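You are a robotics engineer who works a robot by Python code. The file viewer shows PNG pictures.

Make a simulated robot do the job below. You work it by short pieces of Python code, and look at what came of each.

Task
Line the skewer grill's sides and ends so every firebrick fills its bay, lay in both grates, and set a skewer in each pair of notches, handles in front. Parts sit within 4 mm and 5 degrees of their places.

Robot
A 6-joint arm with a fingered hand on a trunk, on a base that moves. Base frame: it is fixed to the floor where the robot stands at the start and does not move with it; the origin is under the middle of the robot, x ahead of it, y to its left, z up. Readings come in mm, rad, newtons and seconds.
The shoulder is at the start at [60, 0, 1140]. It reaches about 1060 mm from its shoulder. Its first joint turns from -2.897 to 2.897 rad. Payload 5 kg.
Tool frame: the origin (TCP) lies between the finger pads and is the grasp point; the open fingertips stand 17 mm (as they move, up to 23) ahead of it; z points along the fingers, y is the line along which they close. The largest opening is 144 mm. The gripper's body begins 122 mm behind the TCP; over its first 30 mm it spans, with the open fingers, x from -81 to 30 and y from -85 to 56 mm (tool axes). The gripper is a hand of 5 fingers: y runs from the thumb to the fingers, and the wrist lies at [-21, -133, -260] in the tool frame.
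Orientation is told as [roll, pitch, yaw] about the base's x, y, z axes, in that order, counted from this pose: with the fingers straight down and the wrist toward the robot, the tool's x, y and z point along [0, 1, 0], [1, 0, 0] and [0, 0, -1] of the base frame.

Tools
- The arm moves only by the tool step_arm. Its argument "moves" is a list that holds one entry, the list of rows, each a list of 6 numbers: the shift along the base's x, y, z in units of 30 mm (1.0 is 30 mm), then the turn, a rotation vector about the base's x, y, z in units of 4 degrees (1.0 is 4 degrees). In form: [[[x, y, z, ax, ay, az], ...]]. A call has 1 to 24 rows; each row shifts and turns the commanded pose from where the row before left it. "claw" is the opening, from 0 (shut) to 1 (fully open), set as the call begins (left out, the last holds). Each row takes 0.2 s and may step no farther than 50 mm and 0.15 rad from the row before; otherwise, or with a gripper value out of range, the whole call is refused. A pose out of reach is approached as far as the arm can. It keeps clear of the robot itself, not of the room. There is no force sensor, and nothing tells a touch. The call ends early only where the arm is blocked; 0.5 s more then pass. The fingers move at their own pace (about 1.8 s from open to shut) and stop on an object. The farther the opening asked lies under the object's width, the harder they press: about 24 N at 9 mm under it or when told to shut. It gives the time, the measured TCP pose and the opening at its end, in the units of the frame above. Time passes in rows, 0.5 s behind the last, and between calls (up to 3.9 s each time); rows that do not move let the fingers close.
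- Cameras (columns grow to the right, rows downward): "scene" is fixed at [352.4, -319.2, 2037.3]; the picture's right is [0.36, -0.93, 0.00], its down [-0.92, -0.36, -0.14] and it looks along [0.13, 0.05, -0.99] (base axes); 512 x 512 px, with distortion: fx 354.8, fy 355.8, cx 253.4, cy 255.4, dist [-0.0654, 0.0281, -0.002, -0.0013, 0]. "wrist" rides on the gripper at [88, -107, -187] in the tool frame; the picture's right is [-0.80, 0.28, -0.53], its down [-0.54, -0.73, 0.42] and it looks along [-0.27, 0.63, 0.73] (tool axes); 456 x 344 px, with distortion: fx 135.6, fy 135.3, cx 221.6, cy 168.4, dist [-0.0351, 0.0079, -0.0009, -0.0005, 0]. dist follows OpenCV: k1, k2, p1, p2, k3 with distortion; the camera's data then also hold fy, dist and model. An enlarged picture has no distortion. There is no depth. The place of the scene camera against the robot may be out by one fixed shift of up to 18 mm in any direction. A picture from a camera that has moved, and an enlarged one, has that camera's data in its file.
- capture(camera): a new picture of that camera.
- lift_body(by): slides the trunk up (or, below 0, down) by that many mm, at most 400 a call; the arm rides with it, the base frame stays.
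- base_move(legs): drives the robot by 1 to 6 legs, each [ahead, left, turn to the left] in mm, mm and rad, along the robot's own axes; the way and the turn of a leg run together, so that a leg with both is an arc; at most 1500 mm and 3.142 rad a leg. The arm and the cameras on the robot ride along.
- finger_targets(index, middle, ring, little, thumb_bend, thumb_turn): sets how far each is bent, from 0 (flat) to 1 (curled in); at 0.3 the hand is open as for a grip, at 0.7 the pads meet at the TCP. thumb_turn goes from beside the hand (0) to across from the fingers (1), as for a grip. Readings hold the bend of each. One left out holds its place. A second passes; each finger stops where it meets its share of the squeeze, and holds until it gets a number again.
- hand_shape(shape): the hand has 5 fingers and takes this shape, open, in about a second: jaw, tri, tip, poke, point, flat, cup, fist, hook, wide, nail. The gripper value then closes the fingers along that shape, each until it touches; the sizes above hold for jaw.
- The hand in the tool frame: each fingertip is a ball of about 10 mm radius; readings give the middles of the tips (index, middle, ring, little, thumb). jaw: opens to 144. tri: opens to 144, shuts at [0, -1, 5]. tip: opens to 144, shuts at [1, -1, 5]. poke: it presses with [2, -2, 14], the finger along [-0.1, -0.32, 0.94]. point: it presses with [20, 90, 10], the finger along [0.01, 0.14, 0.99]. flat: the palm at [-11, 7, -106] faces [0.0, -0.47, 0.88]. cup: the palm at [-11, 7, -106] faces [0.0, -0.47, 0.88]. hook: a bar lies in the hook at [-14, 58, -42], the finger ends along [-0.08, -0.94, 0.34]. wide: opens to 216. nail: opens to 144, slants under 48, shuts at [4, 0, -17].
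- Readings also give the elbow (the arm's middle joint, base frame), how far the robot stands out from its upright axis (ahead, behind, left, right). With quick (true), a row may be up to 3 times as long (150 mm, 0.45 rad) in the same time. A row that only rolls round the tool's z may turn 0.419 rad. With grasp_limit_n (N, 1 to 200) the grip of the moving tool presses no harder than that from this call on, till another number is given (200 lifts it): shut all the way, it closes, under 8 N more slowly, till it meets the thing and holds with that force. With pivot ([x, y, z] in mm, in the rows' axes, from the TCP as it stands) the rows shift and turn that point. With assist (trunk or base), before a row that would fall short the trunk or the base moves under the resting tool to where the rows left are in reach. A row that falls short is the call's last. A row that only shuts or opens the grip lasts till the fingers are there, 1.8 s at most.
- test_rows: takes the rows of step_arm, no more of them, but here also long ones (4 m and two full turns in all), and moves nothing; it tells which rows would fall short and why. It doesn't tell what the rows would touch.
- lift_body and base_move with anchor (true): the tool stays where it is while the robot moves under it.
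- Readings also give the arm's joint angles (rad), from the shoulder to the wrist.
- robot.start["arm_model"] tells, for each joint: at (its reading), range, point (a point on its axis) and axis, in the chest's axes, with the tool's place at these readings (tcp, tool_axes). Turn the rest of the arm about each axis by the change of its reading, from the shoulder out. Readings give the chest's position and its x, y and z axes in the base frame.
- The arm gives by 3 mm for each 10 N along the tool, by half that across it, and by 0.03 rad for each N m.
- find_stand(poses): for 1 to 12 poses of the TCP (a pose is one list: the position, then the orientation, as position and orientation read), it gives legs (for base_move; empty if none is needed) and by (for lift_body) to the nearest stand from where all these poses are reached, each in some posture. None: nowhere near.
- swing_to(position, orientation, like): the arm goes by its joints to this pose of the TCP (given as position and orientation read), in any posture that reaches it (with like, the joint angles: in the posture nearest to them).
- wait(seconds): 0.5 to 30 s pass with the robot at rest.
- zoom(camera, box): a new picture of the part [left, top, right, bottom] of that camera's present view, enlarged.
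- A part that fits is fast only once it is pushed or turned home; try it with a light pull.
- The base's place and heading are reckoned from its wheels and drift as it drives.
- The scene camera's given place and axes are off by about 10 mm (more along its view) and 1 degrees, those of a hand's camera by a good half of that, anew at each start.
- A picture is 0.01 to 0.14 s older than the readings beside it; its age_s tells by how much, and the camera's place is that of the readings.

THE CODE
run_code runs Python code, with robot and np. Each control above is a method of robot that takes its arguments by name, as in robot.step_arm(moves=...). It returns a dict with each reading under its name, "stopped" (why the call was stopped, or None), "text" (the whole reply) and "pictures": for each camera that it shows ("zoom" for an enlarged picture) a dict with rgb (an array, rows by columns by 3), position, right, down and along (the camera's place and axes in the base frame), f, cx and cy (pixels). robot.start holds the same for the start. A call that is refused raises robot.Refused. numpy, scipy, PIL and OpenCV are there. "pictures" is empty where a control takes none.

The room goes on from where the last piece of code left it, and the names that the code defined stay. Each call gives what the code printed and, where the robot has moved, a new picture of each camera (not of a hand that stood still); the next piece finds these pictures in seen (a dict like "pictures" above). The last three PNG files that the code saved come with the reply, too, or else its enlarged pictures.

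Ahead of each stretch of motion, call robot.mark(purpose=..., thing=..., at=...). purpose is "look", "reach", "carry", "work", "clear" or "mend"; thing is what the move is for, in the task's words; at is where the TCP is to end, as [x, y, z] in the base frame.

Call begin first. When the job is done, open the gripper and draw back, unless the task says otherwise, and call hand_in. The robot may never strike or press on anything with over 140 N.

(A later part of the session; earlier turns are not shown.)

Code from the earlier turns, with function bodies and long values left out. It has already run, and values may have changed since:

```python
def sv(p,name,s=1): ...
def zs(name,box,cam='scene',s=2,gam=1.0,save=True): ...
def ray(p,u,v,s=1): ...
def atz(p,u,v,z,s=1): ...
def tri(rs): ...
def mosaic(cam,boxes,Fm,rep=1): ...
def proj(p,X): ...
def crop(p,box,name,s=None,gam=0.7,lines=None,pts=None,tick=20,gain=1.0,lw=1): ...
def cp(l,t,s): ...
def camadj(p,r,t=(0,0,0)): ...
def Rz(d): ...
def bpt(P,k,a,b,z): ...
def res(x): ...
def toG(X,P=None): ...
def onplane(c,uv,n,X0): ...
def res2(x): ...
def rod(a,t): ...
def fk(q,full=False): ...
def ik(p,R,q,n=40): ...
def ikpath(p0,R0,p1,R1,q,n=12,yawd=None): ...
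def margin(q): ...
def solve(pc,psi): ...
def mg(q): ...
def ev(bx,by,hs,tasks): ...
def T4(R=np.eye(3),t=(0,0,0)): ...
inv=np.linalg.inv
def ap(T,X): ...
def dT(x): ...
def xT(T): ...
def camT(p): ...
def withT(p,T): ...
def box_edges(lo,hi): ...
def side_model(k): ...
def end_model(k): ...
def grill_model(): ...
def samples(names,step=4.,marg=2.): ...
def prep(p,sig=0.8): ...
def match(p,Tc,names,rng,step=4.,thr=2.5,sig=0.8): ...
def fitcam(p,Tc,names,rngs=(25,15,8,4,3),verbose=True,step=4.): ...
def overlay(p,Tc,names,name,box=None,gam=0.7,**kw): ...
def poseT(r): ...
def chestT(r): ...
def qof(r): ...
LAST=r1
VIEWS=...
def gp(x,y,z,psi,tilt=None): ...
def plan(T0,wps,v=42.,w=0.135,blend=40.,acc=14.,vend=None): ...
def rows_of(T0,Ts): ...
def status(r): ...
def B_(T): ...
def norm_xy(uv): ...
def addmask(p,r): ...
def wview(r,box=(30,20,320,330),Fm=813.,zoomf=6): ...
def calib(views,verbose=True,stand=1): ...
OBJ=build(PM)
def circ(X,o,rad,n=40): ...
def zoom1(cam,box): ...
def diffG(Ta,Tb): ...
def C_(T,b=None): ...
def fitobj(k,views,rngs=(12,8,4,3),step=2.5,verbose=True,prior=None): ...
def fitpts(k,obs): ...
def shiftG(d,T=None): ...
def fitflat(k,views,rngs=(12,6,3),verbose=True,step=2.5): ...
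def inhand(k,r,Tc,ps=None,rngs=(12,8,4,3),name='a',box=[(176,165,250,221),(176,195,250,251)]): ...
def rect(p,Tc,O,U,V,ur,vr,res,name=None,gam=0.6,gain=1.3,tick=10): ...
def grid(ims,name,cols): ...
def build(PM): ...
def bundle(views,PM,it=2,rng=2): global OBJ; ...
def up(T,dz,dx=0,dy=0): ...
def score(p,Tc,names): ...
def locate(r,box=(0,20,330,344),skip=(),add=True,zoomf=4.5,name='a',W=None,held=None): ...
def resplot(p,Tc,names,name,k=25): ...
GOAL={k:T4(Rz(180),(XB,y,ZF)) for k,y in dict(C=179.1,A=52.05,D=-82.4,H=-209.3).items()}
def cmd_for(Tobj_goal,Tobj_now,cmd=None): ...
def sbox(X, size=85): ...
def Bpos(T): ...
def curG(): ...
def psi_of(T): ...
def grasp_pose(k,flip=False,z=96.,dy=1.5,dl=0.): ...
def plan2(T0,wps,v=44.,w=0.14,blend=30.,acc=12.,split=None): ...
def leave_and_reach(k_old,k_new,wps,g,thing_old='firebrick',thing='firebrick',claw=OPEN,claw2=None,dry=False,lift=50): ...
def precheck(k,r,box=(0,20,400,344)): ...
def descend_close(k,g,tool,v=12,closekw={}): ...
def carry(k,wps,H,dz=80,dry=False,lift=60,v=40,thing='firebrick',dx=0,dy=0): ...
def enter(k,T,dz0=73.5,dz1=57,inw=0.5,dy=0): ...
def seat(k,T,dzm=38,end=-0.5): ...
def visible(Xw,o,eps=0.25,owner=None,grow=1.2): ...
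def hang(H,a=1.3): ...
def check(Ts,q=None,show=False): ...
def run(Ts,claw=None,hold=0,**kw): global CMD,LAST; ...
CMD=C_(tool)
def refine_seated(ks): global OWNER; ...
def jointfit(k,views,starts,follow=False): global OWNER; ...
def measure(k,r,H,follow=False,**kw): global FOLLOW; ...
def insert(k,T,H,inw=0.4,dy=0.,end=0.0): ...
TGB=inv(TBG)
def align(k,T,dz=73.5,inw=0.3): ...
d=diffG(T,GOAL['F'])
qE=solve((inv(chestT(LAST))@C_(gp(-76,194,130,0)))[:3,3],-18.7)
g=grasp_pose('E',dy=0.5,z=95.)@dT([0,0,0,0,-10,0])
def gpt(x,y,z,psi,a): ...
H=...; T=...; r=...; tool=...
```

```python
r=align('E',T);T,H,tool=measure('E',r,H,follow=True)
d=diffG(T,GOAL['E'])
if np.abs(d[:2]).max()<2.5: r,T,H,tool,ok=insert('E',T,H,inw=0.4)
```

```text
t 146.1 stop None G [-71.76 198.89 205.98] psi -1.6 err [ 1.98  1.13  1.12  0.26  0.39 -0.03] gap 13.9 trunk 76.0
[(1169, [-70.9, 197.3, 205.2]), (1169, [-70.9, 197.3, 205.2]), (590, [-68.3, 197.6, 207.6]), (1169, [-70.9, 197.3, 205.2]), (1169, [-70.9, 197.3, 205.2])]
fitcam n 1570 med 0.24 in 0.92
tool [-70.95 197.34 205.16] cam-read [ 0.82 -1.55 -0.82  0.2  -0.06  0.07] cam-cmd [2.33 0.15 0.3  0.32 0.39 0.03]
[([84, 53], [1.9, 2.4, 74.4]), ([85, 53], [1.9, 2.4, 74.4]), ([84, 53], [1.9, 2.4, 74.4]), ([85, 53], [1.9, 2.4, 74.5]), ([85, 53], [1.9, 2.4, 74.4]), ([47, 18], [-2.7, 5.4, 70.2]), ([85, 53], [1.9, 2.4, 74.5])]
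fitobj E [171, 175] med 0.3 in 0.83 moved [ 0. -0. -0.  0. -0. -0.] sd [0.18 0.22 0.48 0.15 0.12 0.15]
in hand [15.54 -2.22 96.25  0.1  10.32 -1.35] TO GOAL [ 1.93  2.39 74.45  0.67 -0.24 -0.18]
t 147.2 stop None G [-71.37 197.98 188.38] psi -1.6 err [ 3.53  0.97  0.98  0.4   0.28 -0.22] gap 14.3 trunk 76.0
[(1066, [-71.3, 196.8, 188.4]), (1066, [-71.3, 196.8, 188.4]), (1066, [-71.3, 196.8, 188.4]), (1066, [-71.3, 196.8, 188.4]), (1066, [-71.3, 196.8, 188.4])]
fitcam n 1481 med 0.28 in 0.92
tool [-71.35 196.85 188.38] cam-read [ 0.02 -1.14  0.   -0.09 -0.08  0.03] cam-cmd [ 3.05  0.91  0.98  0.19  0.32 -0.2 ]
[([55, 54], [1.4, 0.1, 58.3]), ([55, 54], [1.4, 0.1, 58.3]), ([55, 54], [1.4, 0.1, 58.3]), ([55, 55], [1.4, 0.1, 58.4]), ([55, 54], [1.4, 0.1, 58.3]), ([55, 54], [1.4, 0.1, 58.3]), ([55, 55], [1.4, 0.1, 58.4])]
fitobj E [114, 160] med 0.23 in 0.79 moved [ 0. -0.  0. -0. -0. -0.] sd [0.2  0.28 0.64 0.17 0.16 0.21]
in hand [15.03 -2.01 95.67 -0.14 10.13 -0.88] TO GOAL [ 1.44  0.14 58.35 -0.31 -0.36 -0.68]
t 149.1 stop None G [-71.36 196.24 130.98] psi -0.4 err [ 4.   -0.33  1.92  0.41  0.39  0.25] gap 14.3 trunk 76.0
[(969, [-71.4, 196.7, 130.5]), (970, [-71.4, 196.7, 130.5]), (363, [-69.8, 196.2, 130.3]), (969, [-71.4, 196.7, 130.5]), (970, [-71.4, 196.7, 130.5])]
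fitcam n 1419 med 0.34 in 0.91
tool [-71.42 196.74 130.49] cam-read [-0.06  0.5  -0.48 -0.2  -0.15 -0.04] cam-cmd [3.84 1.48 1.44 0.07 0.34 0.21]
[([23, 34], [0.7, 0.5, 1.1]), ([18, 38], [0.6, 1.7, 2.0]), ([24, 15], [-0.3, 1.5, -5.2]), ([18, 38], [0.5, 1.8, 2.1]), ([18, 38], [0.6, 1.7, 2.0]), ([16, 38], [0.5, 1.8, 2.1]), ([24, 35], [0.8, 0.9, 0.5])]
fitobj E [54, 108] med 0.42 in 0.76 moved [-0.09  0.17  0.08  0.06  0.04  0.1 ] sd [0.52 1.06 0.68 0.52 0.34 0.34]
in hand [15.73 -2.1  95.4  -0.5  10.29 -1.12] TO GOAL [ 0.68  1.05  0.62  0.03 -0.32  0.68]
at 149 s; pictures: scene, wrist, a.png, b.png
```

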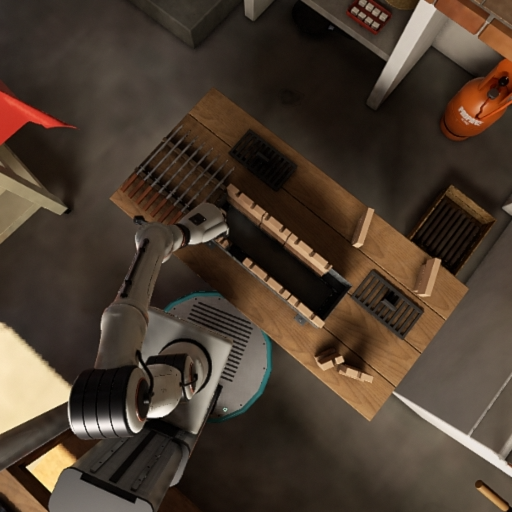

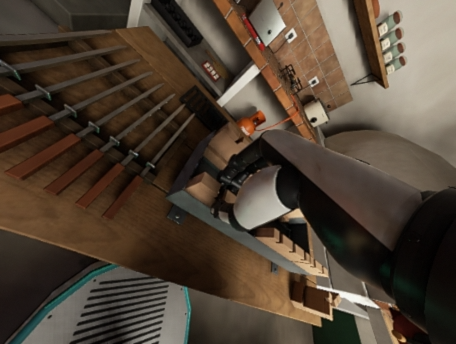

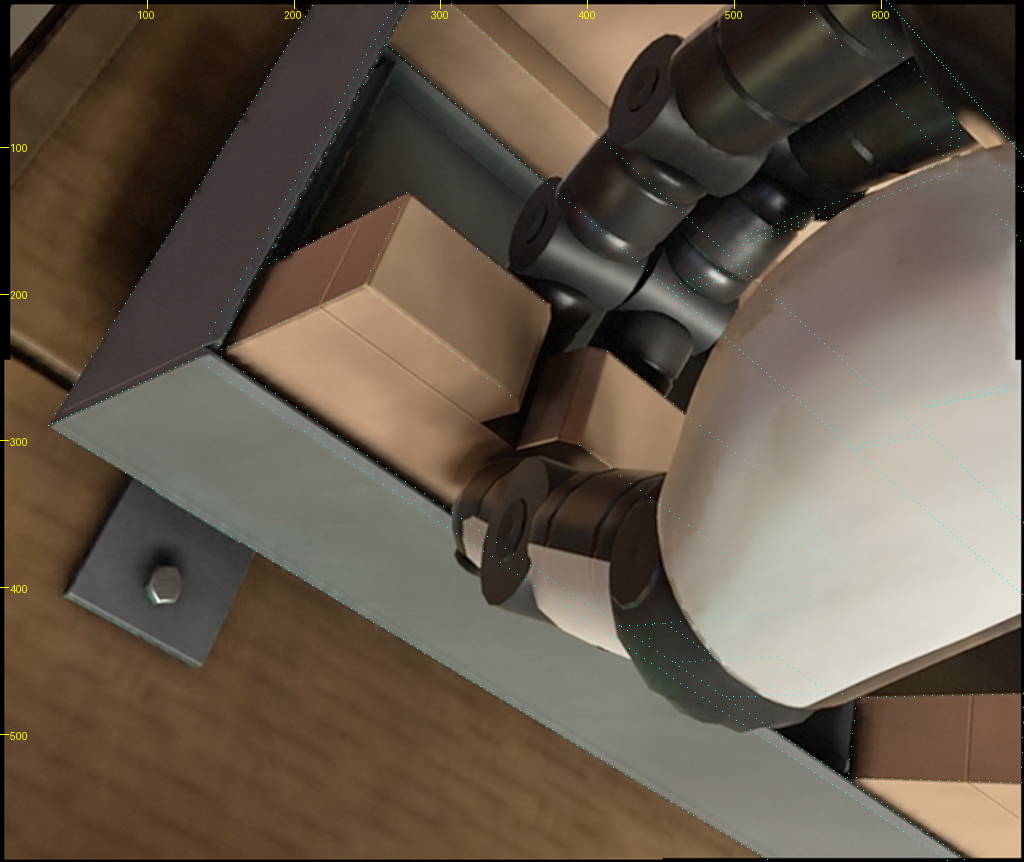

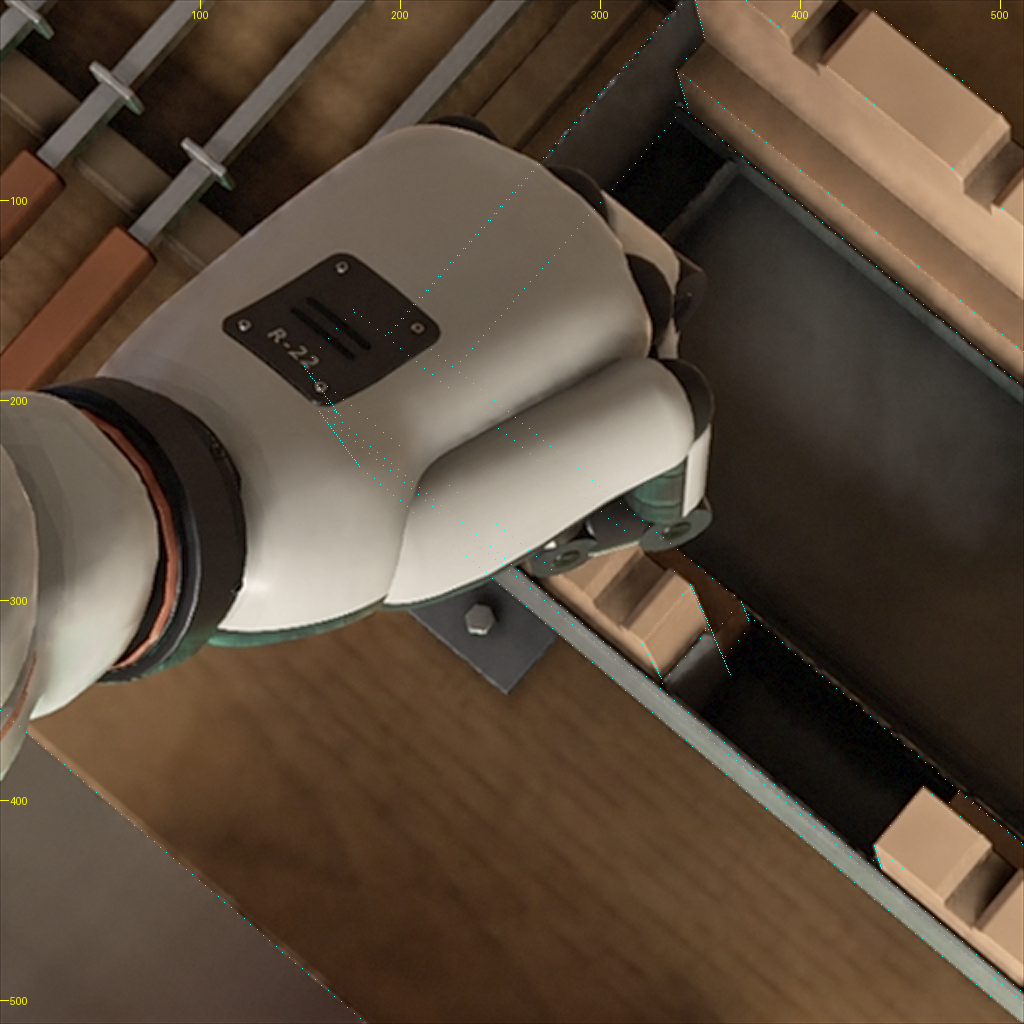

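```python
OBJ['E']['T']=GOAL['E'].copy();BIAS=np.array([3.0,0.8,0,0,0,0])
def damp(T,k,gain=0.85):
    T=T.copy();T[:2,3]=GOAL[k][:2,3]+gain*(T[:2,3]-GOAL[k][:2,3]);return T
g=grasp_pose('H',flip=True,dy=0.5);print(psi_of(g))
r=leave_and_reach('E','H',[gp(20,60,235,0),gp(10,-200,235,5),gp(-110,-425,190,20),up(g,42)],g)
if r: refine_seated('ACE');tool=precheck('H',r)
```

```text
21.088916227362947
rows 25 ikerr 0.0002 elbow 1.79..2.45 J5 -1.29..0.57 J6 0.44..1.26 J7 -2.35..1.43 maxstep 0.36 
rows 4 ikerr 0.0000 elbow 1.79..1.80 J5 0.44..0.50 J6 1.15..1.23 J7 -2.39..-2.35 maxstep 0.02 
[4, 21]
t 151.4 stop None G [-67.49 192.13 175.77] psi -0.4 err [ 4.93 -0.33  0.53  0.16  0.34  0.22] gap 47.3 trunk 76.0
t 156.7 stop None G [-118.67 -440.16  140.68] psi 21.1 err [ 2.24 -0.79  2.68  0.26  0.41  0.01] gap 47.3 trunk 76.0
A 120 0.17 [-0.01  0.11  0.    0.    0.   -0.09]
C 145 0.42 [ 0.23 -0.61  0.    0.    0.    0.11]
E 115 0.45 [0.5  0.43 0.   0.   0.   0.15]
[(983, [-117.2, -440.7, 141.1]), (984, [-117.2, -440.8, 141.1]), (969, [-117.0, -440.8, 141.1]), (984, [-117.2, -440.8, 141.1]), (983, [-117.1, -440.8, 141.1])]
fitcam n 1513 med 0.34 in 0.86
tool [-117.17 -440.76  141.14] cam-read [ 1.5  -0.59  0.46 -0.06 -0.12 -0.11] cam-cmd [ 3.87 -0.62  3.14  0.05  0.35 -0.1 ]
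fitflat H [235, 237] med 0.39 in 0.87 moved [ 0.1   0.28 -0.13] at [-117.57 -439.45    0.     -0.     -0.   -159.05]
at 157 s; pictures: scene, wrist, a.png, b.png
```

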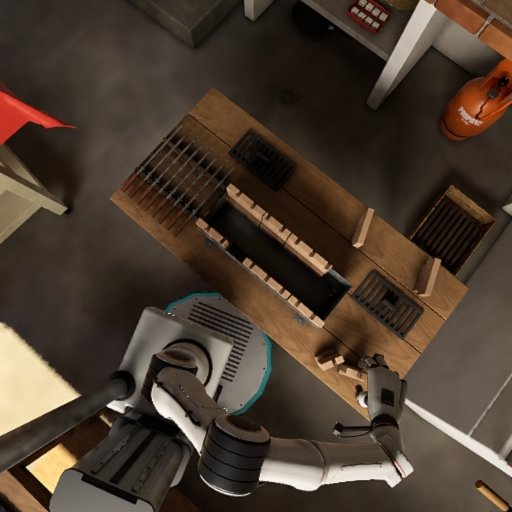

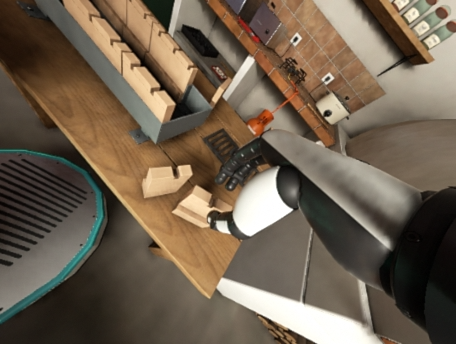

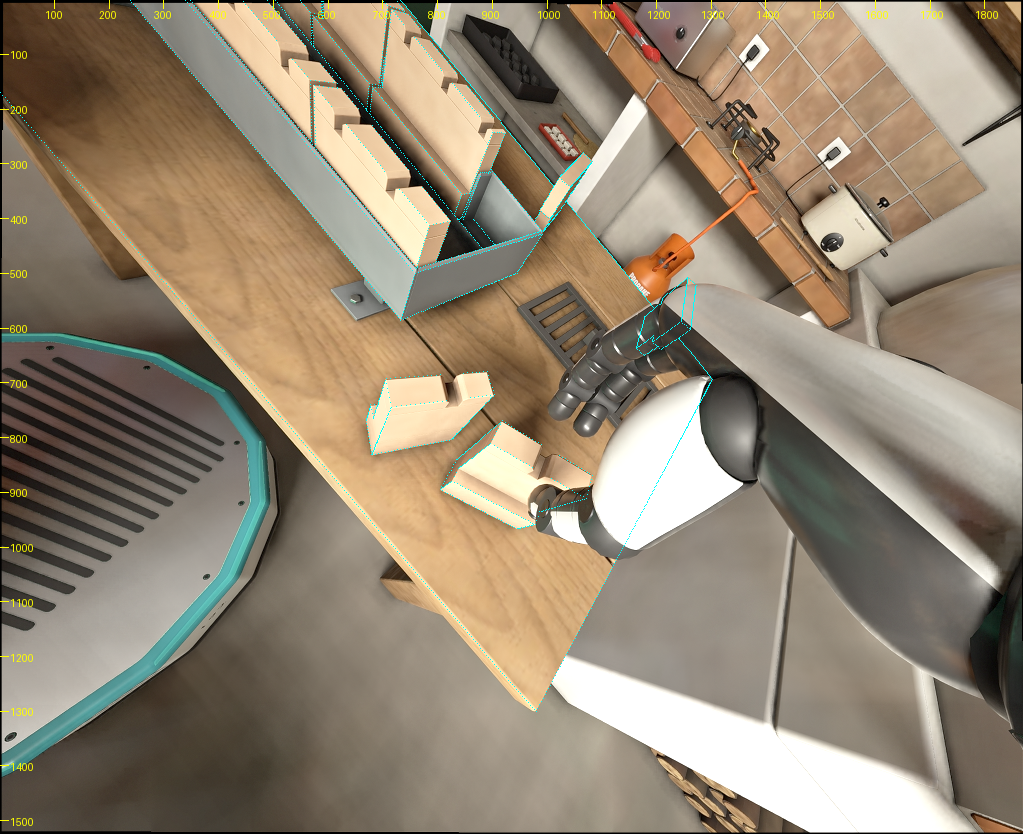

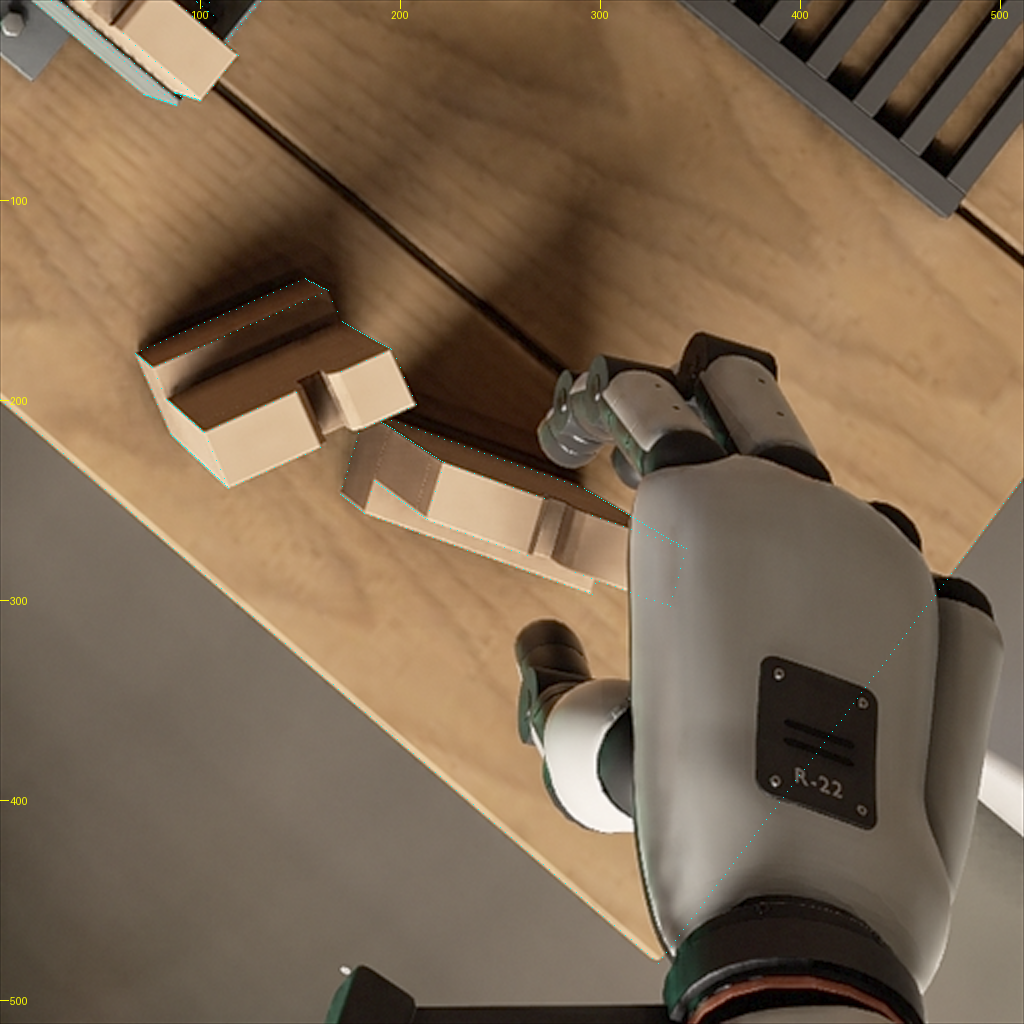

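```python
g=grasp_pose('H',flip=True,dy=0.5);r,H=descend_close('H',g,tool)
if H is not None:
    H=hang(H,-0.3);r=carry('H',[gp(-50,-420,228,15),gp(60,-290,232,3),gp(73,-222,224,0)],H,lift=100,dy=-1.0)
    if r: T,H,tool=measure('H',r,H)
```

```text
t 158.3 stop None G [-119.27 -436.96   93.98] psi 21.0 err [ 3.14  1.1   1.15  0.19  0.59 -0.01] gap 47.3 trunk 76.0
fitflat H [193, 176] med 0.31 in 0.86 moved [-0.09  1.29 -0.05] at [-117.03 -440.63    0.     -0.     -0.   -159.09]
t 160.4 stop None G [-118.93 -437.05   93.98] psi 21.0 err [ 3.44  0.9   1.15  0.08  0.47 -0.01] gap 14.1 trunk 76.0
[[11.7, 15.9, 6.5], [-12.3, 16.1, 4.9], [-0.5, -20.2, 4.2]]
rows 15 ikerr 0.0002 elbow 1.74..2.07 J5 0.38..0.57 J6 0.57..1.30 J7 -2.40..-1.23 maxstep 0.15 
rows 9 ikerr 0.0000 elbow 2.07..2.14 J5 0.57..0.95 J6 0.42..0.57 J7 -1.57..-1.24 maxstep 0.05 
[15]
clearance (np.float64(6.4), 'D', 14)
t 164.5 stop None G [  75.   -210.67  211.35] psi -0.1 err [ 4.09 -0.93  2.16  0.25  0.66 -0.1 ] gap 13.9 trunk 76.0
[(782, [75.7, -210.8, 211.7]), (782, [75.7, -210.8, 211.7]), (462, [80.2, -212.4, 211.9]), (736, [76.3, -210.8, 211.6]), (733, [76.3, -210.8, 211.6])]
fitcam n 1289 med 0.42 in 0.84
tool [  75.65 -210.75  211.68] cam-read [ 0.65 -0.08  0.33 -0.04 -0.13  0.08] cam-cmd [ 4.83  0.35  2.48 -0.01  0.58 -0.02]
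[([91, 66], [-0.4, -2.5, 83.9]), ([91, 67], [-0.4, -2.5, 83.9]), ([91, 67], [-0.4, -2.5, 83.9]), ([91, 67], [-0.4, -2.5, 83.9]), ([91, 66], [-0.4, -2.5, 83.9]), ([91, 67], [-0.4, -2.5, 83.9]), ([91, 66], [-0.4, -2.5, 83.9])]
fitobj H [188, 191] med 0.35 in 0.92 moved [ 0.01 -0.    0.05  0.    0.01 -0.01] sd [0.31 0.23 1.11 0.13 0.19 0.21]
in hand [  -1.05   -1.21   94.57   -0.09   -0.7  -179.93] TO GOAL [-0.37 -2.53 83.91  0.04 -0.16 -0.09]
at 165 s; pictures: scene, wrist, a.png, b.png
```

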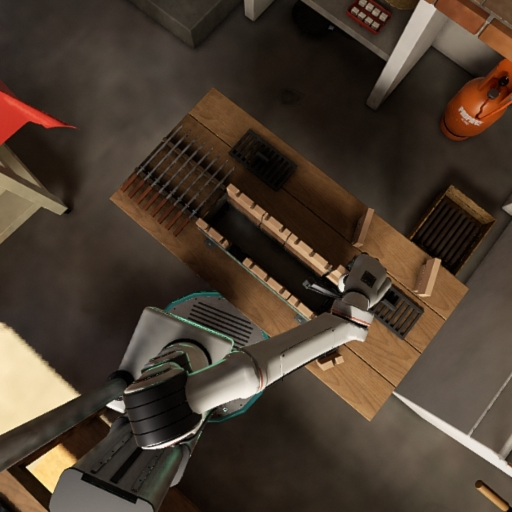

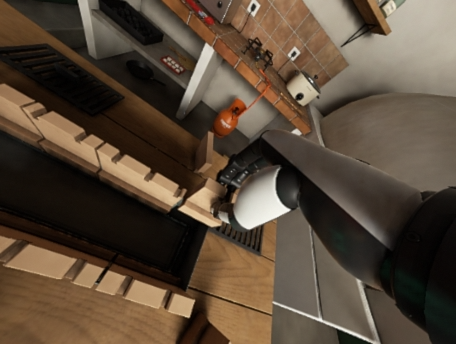

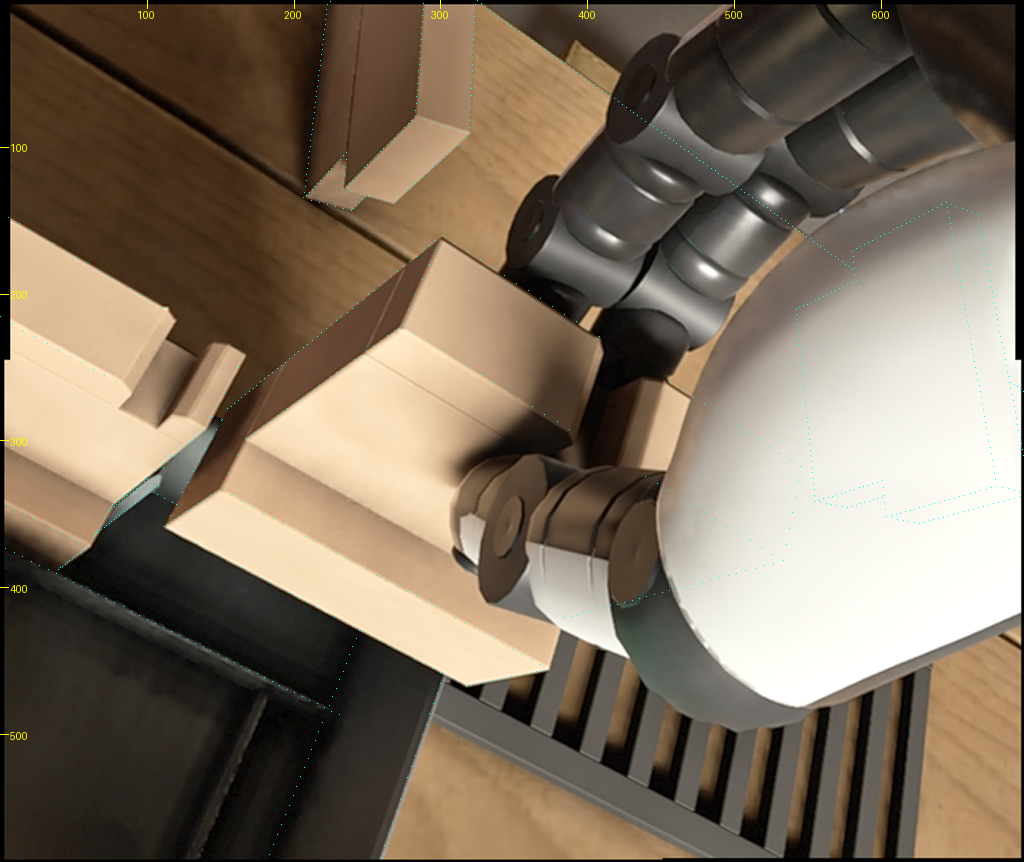

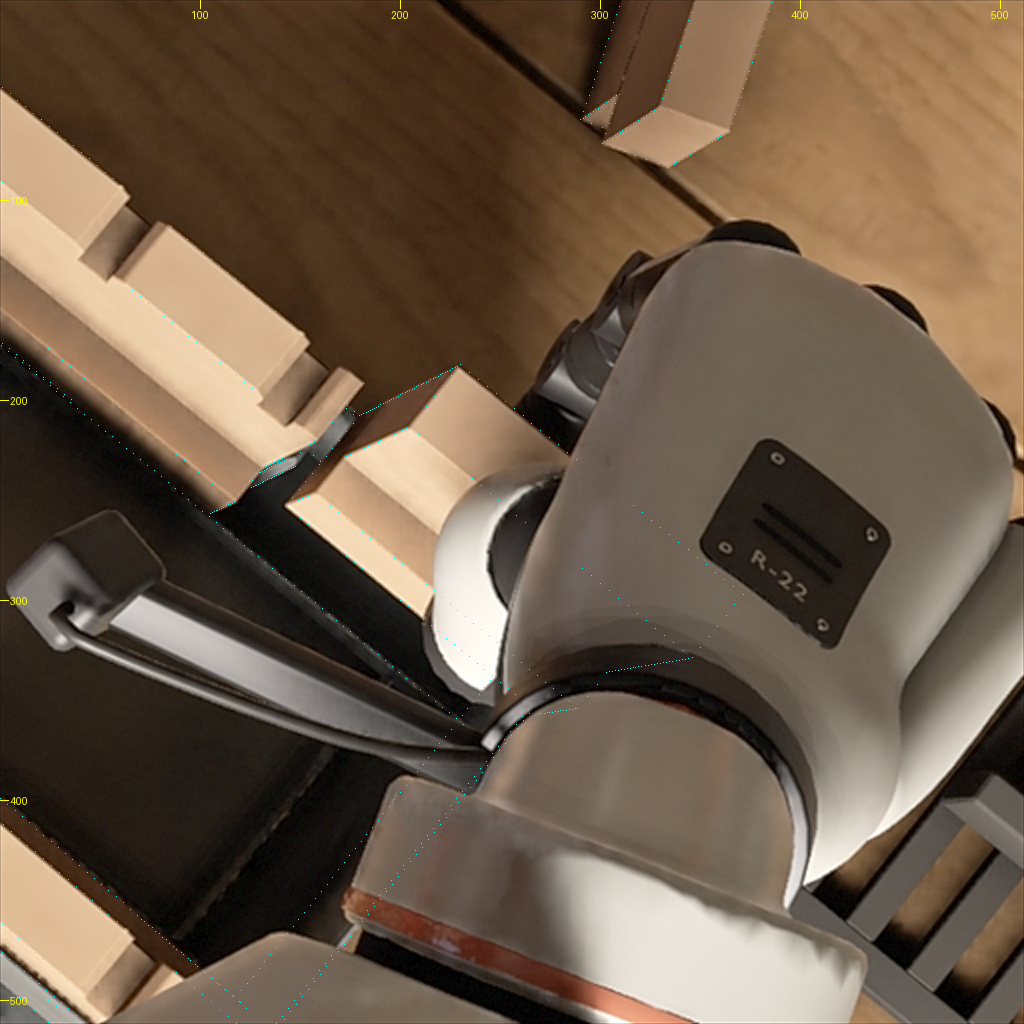

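```python
r,T,H,tool,ok=insert('H',damp(T,'H'),H,inw=0.5)
```

```text
t 166.0 stop None G [  73.43 -207.06  181.25] psi -0.0 err [ 2.98  0.91 -1.04  0.22  0.62 -0.13] gap 13.9 trunk 76.0
[(710, [75.2, -207.1, 182.5]), (601, [74.9, -207.1, 183.1]), (390, [78.2, -210.5, 181.1]), (701, [75.3, -207.1, 182.5]), (644, [75.7, -207.1, 182.4])]
fitcam n 1200 med 0.44 in 0.84
tool [  75.22 -207.09  182.54] cam-read [ 1.78 -0.03  1.29  0.02 -0.15  0.08] cam-cmd [ 4.31  1.79  0.25  0.03  0.51 -0.05]
[([78, 41], [-0.4, 0.2, 52.2]), ([78, 41], [-0.4, 0.2, 52.2]), ([78, 41], [-0.4, 0.2, 52.3]), ([78, 41], [-0.4, 0.2, 52.3]), ([78, 41], [-0.4, 0.2, 52.3]), ([78, 41], [-0.4, 0.2, 52.3]), ([78, 41], [-0.4, 0.2, 52.3])]
fitobj H [156, 172] med 0.39 in 0.81 moved [-0.01  0.01 -0.02  0.   -0.   -0.  ] sd [0.38 0.31 1.19 0.19 0.16 0.26]
in hand [ -1.98  -0.6   97.08  -0.29   0.1  179.97] TO GOAL [-0.37  0.21 52.27 -0.2   0.31  0.07]
t 167.9 stop None G [  73.56 -207.29  129.65] psi -0.0 err [ 3.35  1.1  -0.35  0.38  0.29 -0.06] gap 13.9 trunk 76.0
[(622, [74.5, -208.8, 130.5]), (622, [74.5, -208.8, 130.5]), (289, [76.3, -211.8, 127.8]), (537, [75.1, -208.8, 130.1]), (526, [75.1, -208.9, 129.9])]
fitcam n 1057 med 0.45 in 0.83
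tool [  74.51 -208.76  130.52] cam-read [ 0.94 -1.47  0.87 -0.1   0.03  0.1 ] cam-cmd [3.76 0.66 0.52 0.16 0.43 0.04]
[([45, 36], [0.2, -0.5, 0.7]), ([47, 36], [-0.5, -0.4, 3.1]), ([45, 36], [0.2, -0.6, 0.6]), ([46, 36], [-0.4, -0.4, 3.0]), ([49, 37], [-0.5, -0.4, 3.2]), ([45, 36], [-0.3, -0.4, 2.8]), ([35, 39], [-6.3, 2.5, 1.3])]
fitobj H [96, 116] med 0.37 in 0.85 moved [-0.    0.03 -0.01  0.02  0.   -0.  ] sd [0.58 0.54 1.45 0.31 0.32 0.35]
in hand [  -1.67    0.06   96.73   -0.42   -1.05 -179.83] TO GOAL [ 0.24 -0.59  0.58  0.59 -0.68 -0.12]
at 168 s; pictures: scene, wrist, a.png, b.png
```

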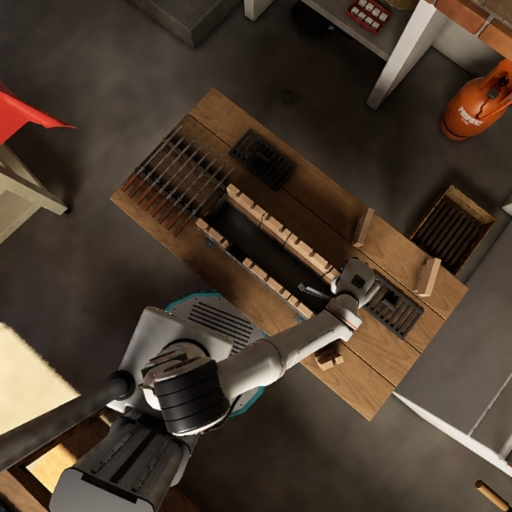

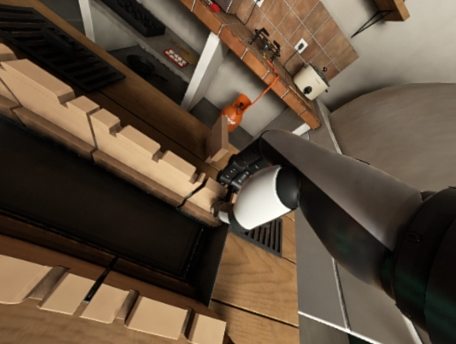

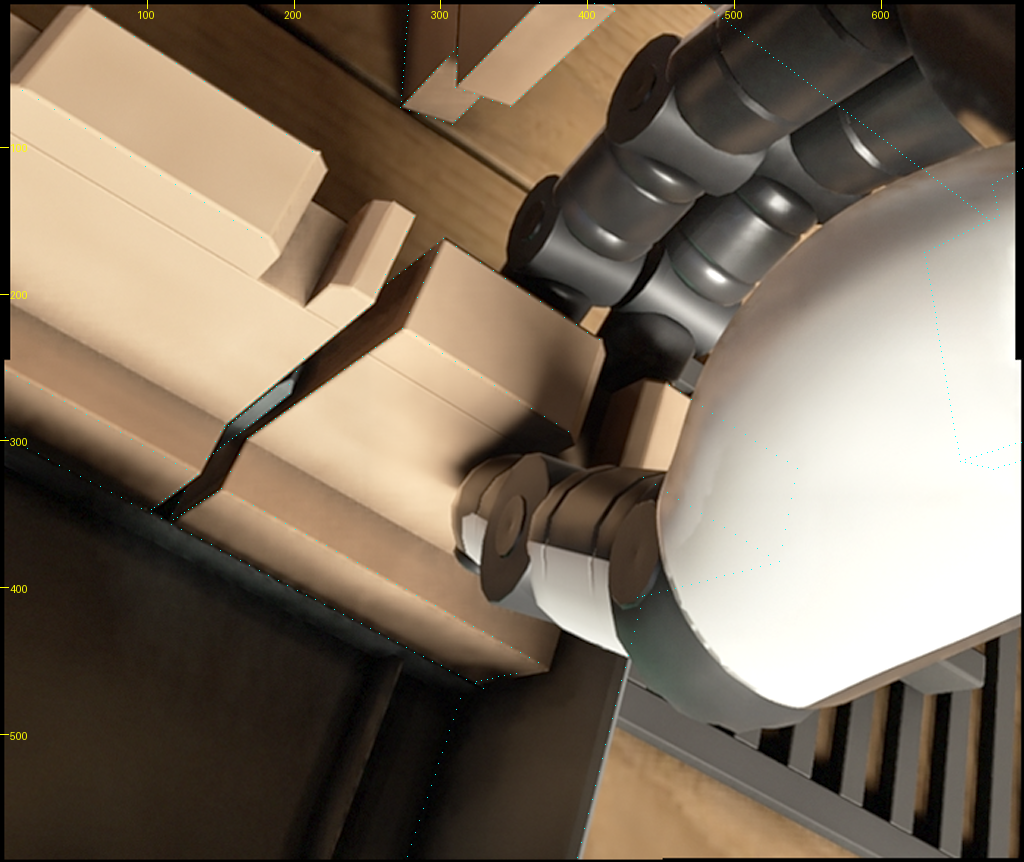

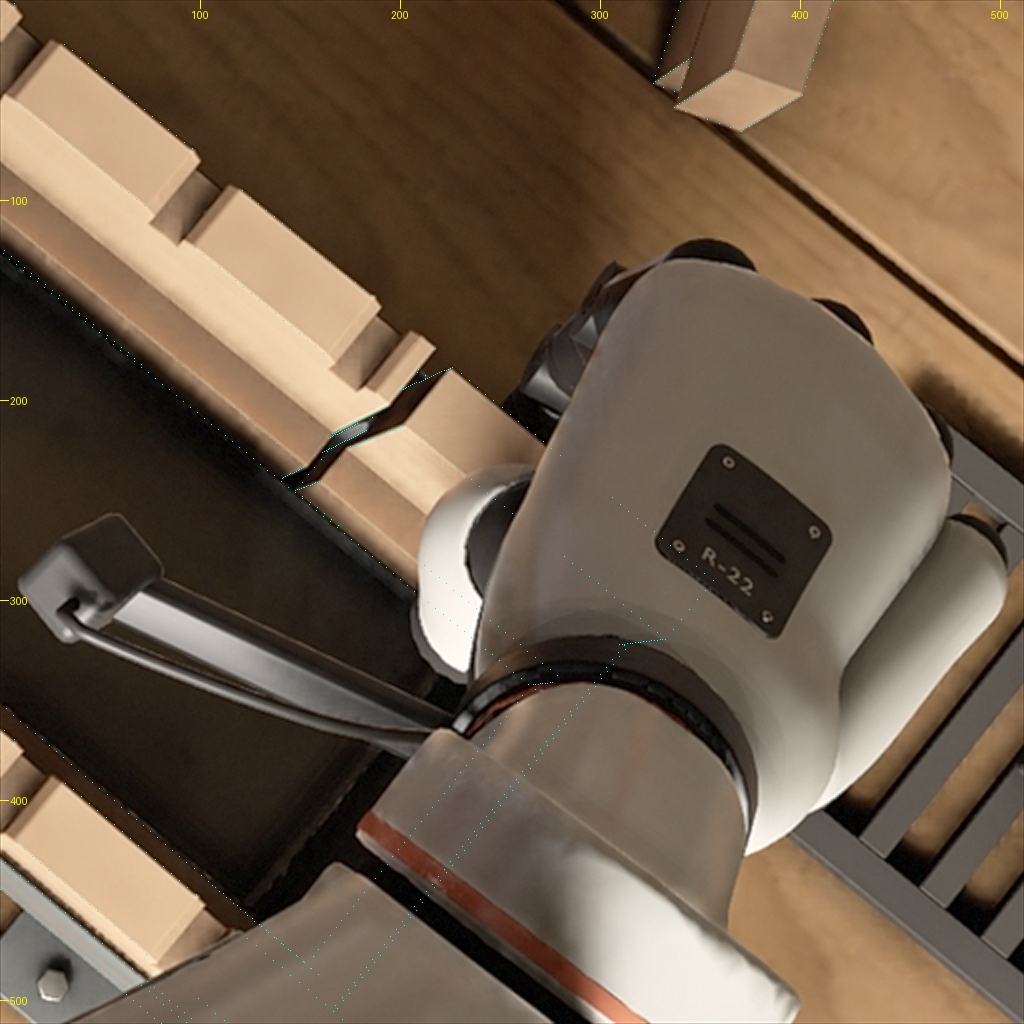

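```python
OBJ['H']['T']=GOAL['H'].copy();BIAS=np.array([3.5,0.8,0.3,0,0,0])
g=grasp_pose('G',flip=True,dy=-0.5);print(psi_of(g))
r=leave_and_reach('H','G',[gp(60,-300,245,-35),gp(-125,-352,195,-108),up(g,42)],g)
if r: refine_seated('DHF');tool=precheck('G',r)
```

```text
-116.93668165836951
rows 22 ikerr 0.0002 elbow 2.03..2.25 J5 -1.15..0.92 J6 0.42..1.07 J7 -1.53..1.79 maxstep 0.33 
rows 4 ikerr 0.0000 elbow 2.25..2.27 J5 -1.20..-1.15 J6 0.97..1.06 J7 1.79..1.93 maxstep 0.04 
[4, 18]
t 170.5 stop None G [  70.93 -212.14  178.15] psi -0.5 err [ 0.55 -0.23  1.88  0.11  0.19  0.51] gap 47.1 trunk 76.0
t 174.6 stop None G [-144.25 -354.86  137.84] psi -117.0 err [ 0.46 -1.18  0.14  0.32 -0.23 -0.1 ] gap 47.1 trunk 76.0
D 140 0.22 [0.18 0.26 0.   0.   0.   0.08]
H 102 0.29 [-1.28  0.39  0.    0.    0.   -0.09]
F 135 0.33 [ 0.12 -0.24  0.    0.    0.    0.61]
[(282, [-141.4, -355.3, 143.0]), (282, [-141.4, -355.3, 143.0]), (186, [-144.6, -357.4, 143.9]), (313, [-142.0, -354.9, 142.4]), (270, [-143.5, -354.9, 141.1])]
fitcam n 388 med 0.16 in 0.93
tool [-142.   -354.87  142.35] cam-read [ 2.25 -0.01  4.51  0.32 -0.14 -0.09] cam-cmd [ 3.06 -0.99  4.65  0.7  -0.26 -0.19]
fitflat G [216, 75] med 0.49 in 0.76 moved [-0.49  0.49 -0.22] at [-142.   -352.86    0.      0.      0.     62.85]
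at 175 s; pictures: scene, wrist, a.png, b.png
```

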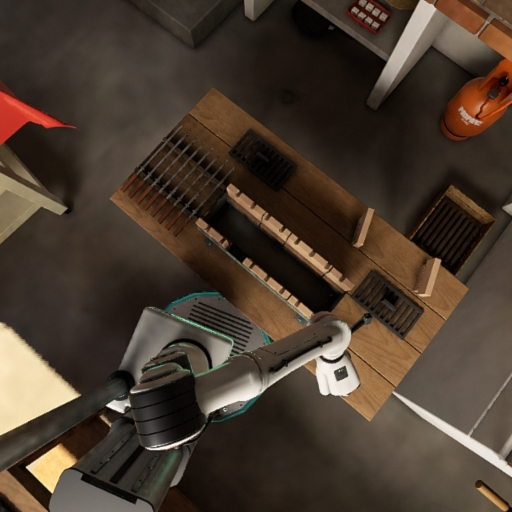

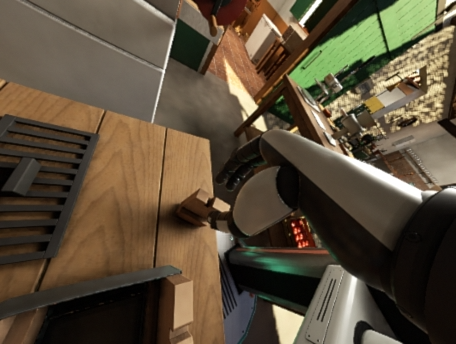

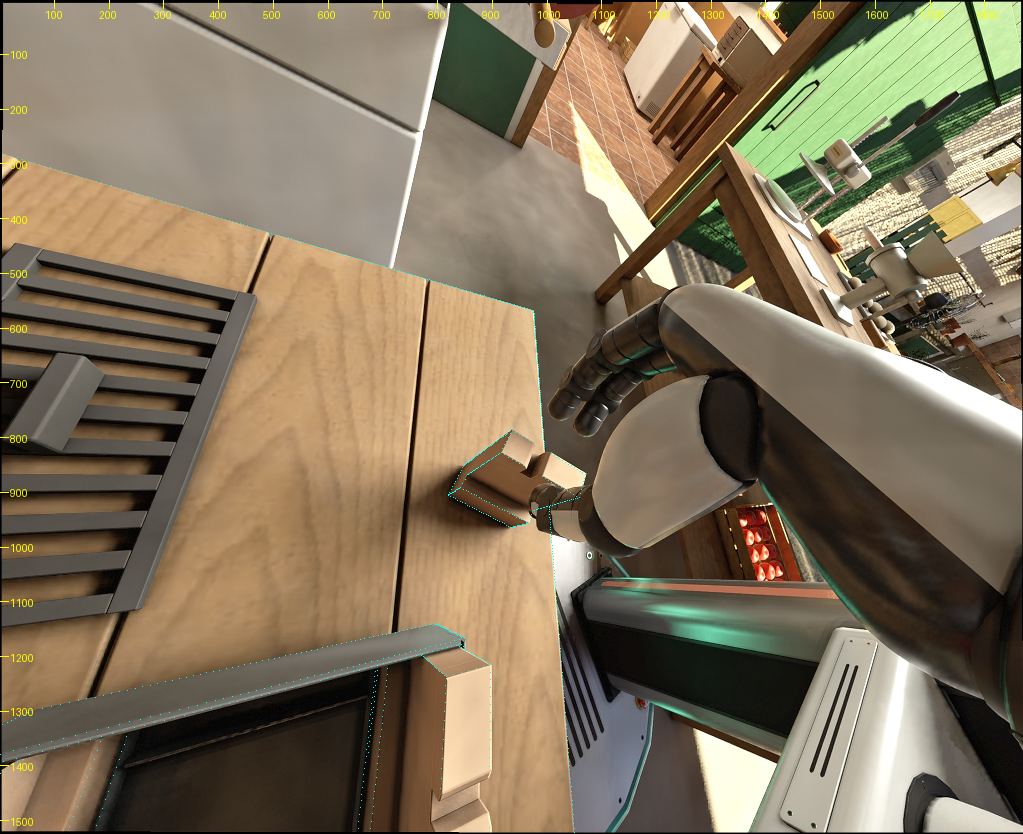

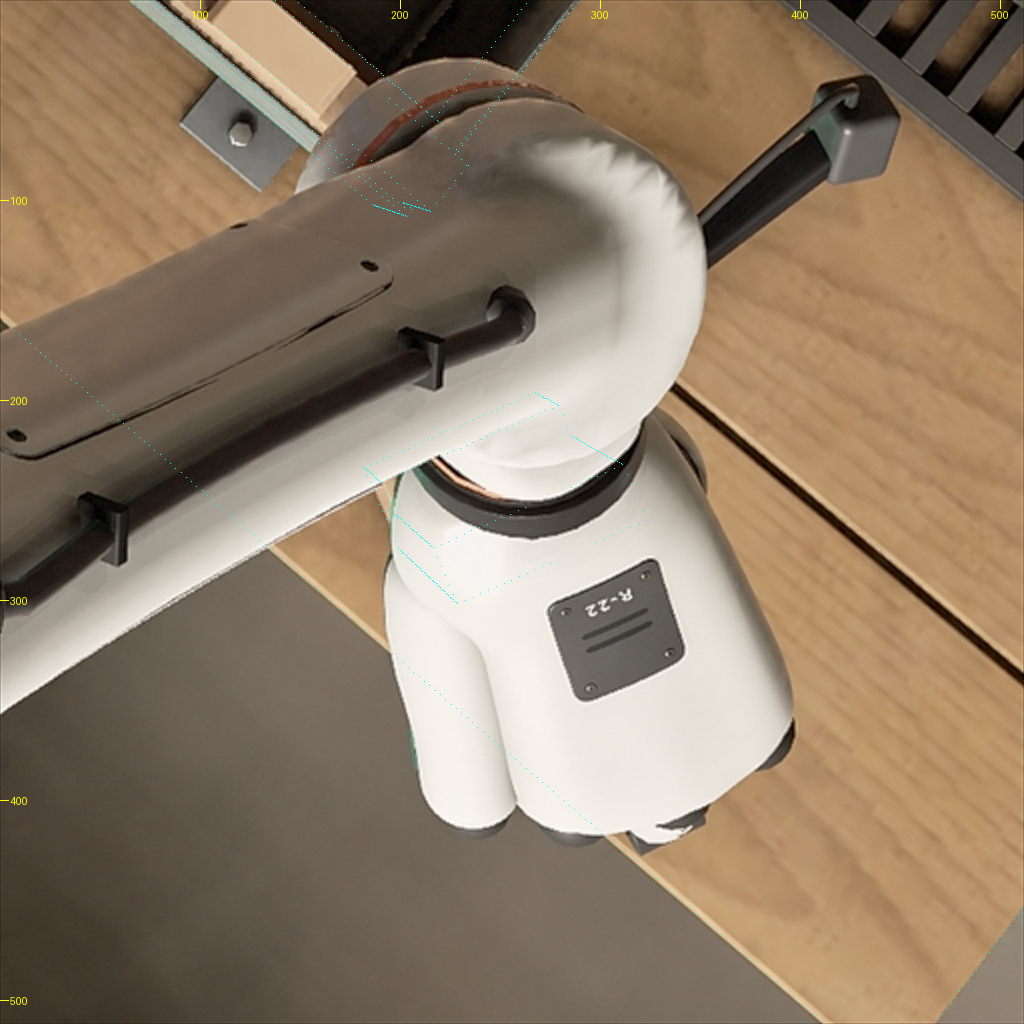

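```python
VIEWS.pop();OBJ['G']['T']=T4(Rz(62.95),(-141.4,-352.7,0))
tool=up(TGB@poseT(r),0.4,0.8,0)
g=grasp_pose('G',flip=True,dy=0.0);r,H=descend_close('G',g,tool)
BIAS=np.array([2.8,0.8,0.3,0,0,0])
if H is not None:
    H=hang(H,-0.3);r=carry('G',[gp(-110,-270,268,-125),gp(-74,60,270,-176)],H,lift=130,dz=124)
    if r: T,H,tool=measure('G',r,H)
```

```text
t 176.1 stop None G [-141.83 -349.99   96.14] psi -116.4 err [ 1.68  1.27  0.69  0.36 -0.58  0.54] gap 47.1 trunk 76.0
fitflat G [80, 168] med 0.32 in 0.71 moved [-1.06  0.53 -0.31] at [-142.35 -353.41    0.      0.      0.     62.64]
t 178.2 stop None G [-140.84 -351.03   94.54] psi -116.6 err [ 2.28 -0.03 -0.91  0.32 -0.62  0.37] gap 15.1 trunk 76.0
[[11.6, 17.3, 6.1], [-12.0, 17.3, 5.2], [0.5, -17.8, 4.0]]
rows 19 ikerr 0.0002 elbow 1.77..2.27 J5 -1.20..-0.61 J6 0.97..2.25 J7 1.55..2.61 maxstep 0.15 
rows 13 ikerr 0.0002 elbow 1.77..1.88 J5 -0.61..-0.41 J6 1.79..2.19 J7 2.61..2.77 maxstep 0.03 
[19]
clearance (np.float64(10.6), 'F', 18)
t 183.0 stop None G [-73.3   97.8  253.44] psi -179.8 err [ 4.09  0.14  0.54 -0.09 -0.52  0.16] gap 14.7 trunk 76.0
[(731, [-72.3, 97.8, 254.7]), (750, [-72.4, 98.2, 253.9]), (427, [-72.8, 101.1, 252.6]), (695, [-72.2, 97.7, 254.0]), (717, [-72.1, 97.6, 253.6])]
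fitcam n 1208 med 0.39 in 0.87
tool [-72.36  98.24 253.89] cam-read [ 0.94  0.44  0.45 -0.2   0.32 -0.02] cam-cmd [ 4.77  1.89  0.99 -0.12 -0.2   0.14]
[([75, 53], [1.5, 3.2, 119.4]), ([74, 50], [1.5, 3.3, 119.5]), ([94, 15], [3.1, 2.5, 125.0]), ([75, 54], [1.5, 3.2, 119.4]), ([74, 50], [1.5, 3.3, 119.5]), ([75, 51], [1.5, 3.3, 119.5]), ([75, 53], [1.5, 3.2, 119.4])]
fitobj G [172, 167] med 0.29 in 0.79 moved [-0.01 -0.01 -0.03 -0.01 -0.01  0.03] sd [0.2  0.22 0.54 0.16 0.16 0.24]
in hand [ -2.28   0.34 101.35  -1.4   -0.9  179.79] TO GOAL [  1.47   3.15 119.34   0.77  -0.47   0.34]
at 183 s; pictures: scene, wrist, a.png, b.png
```

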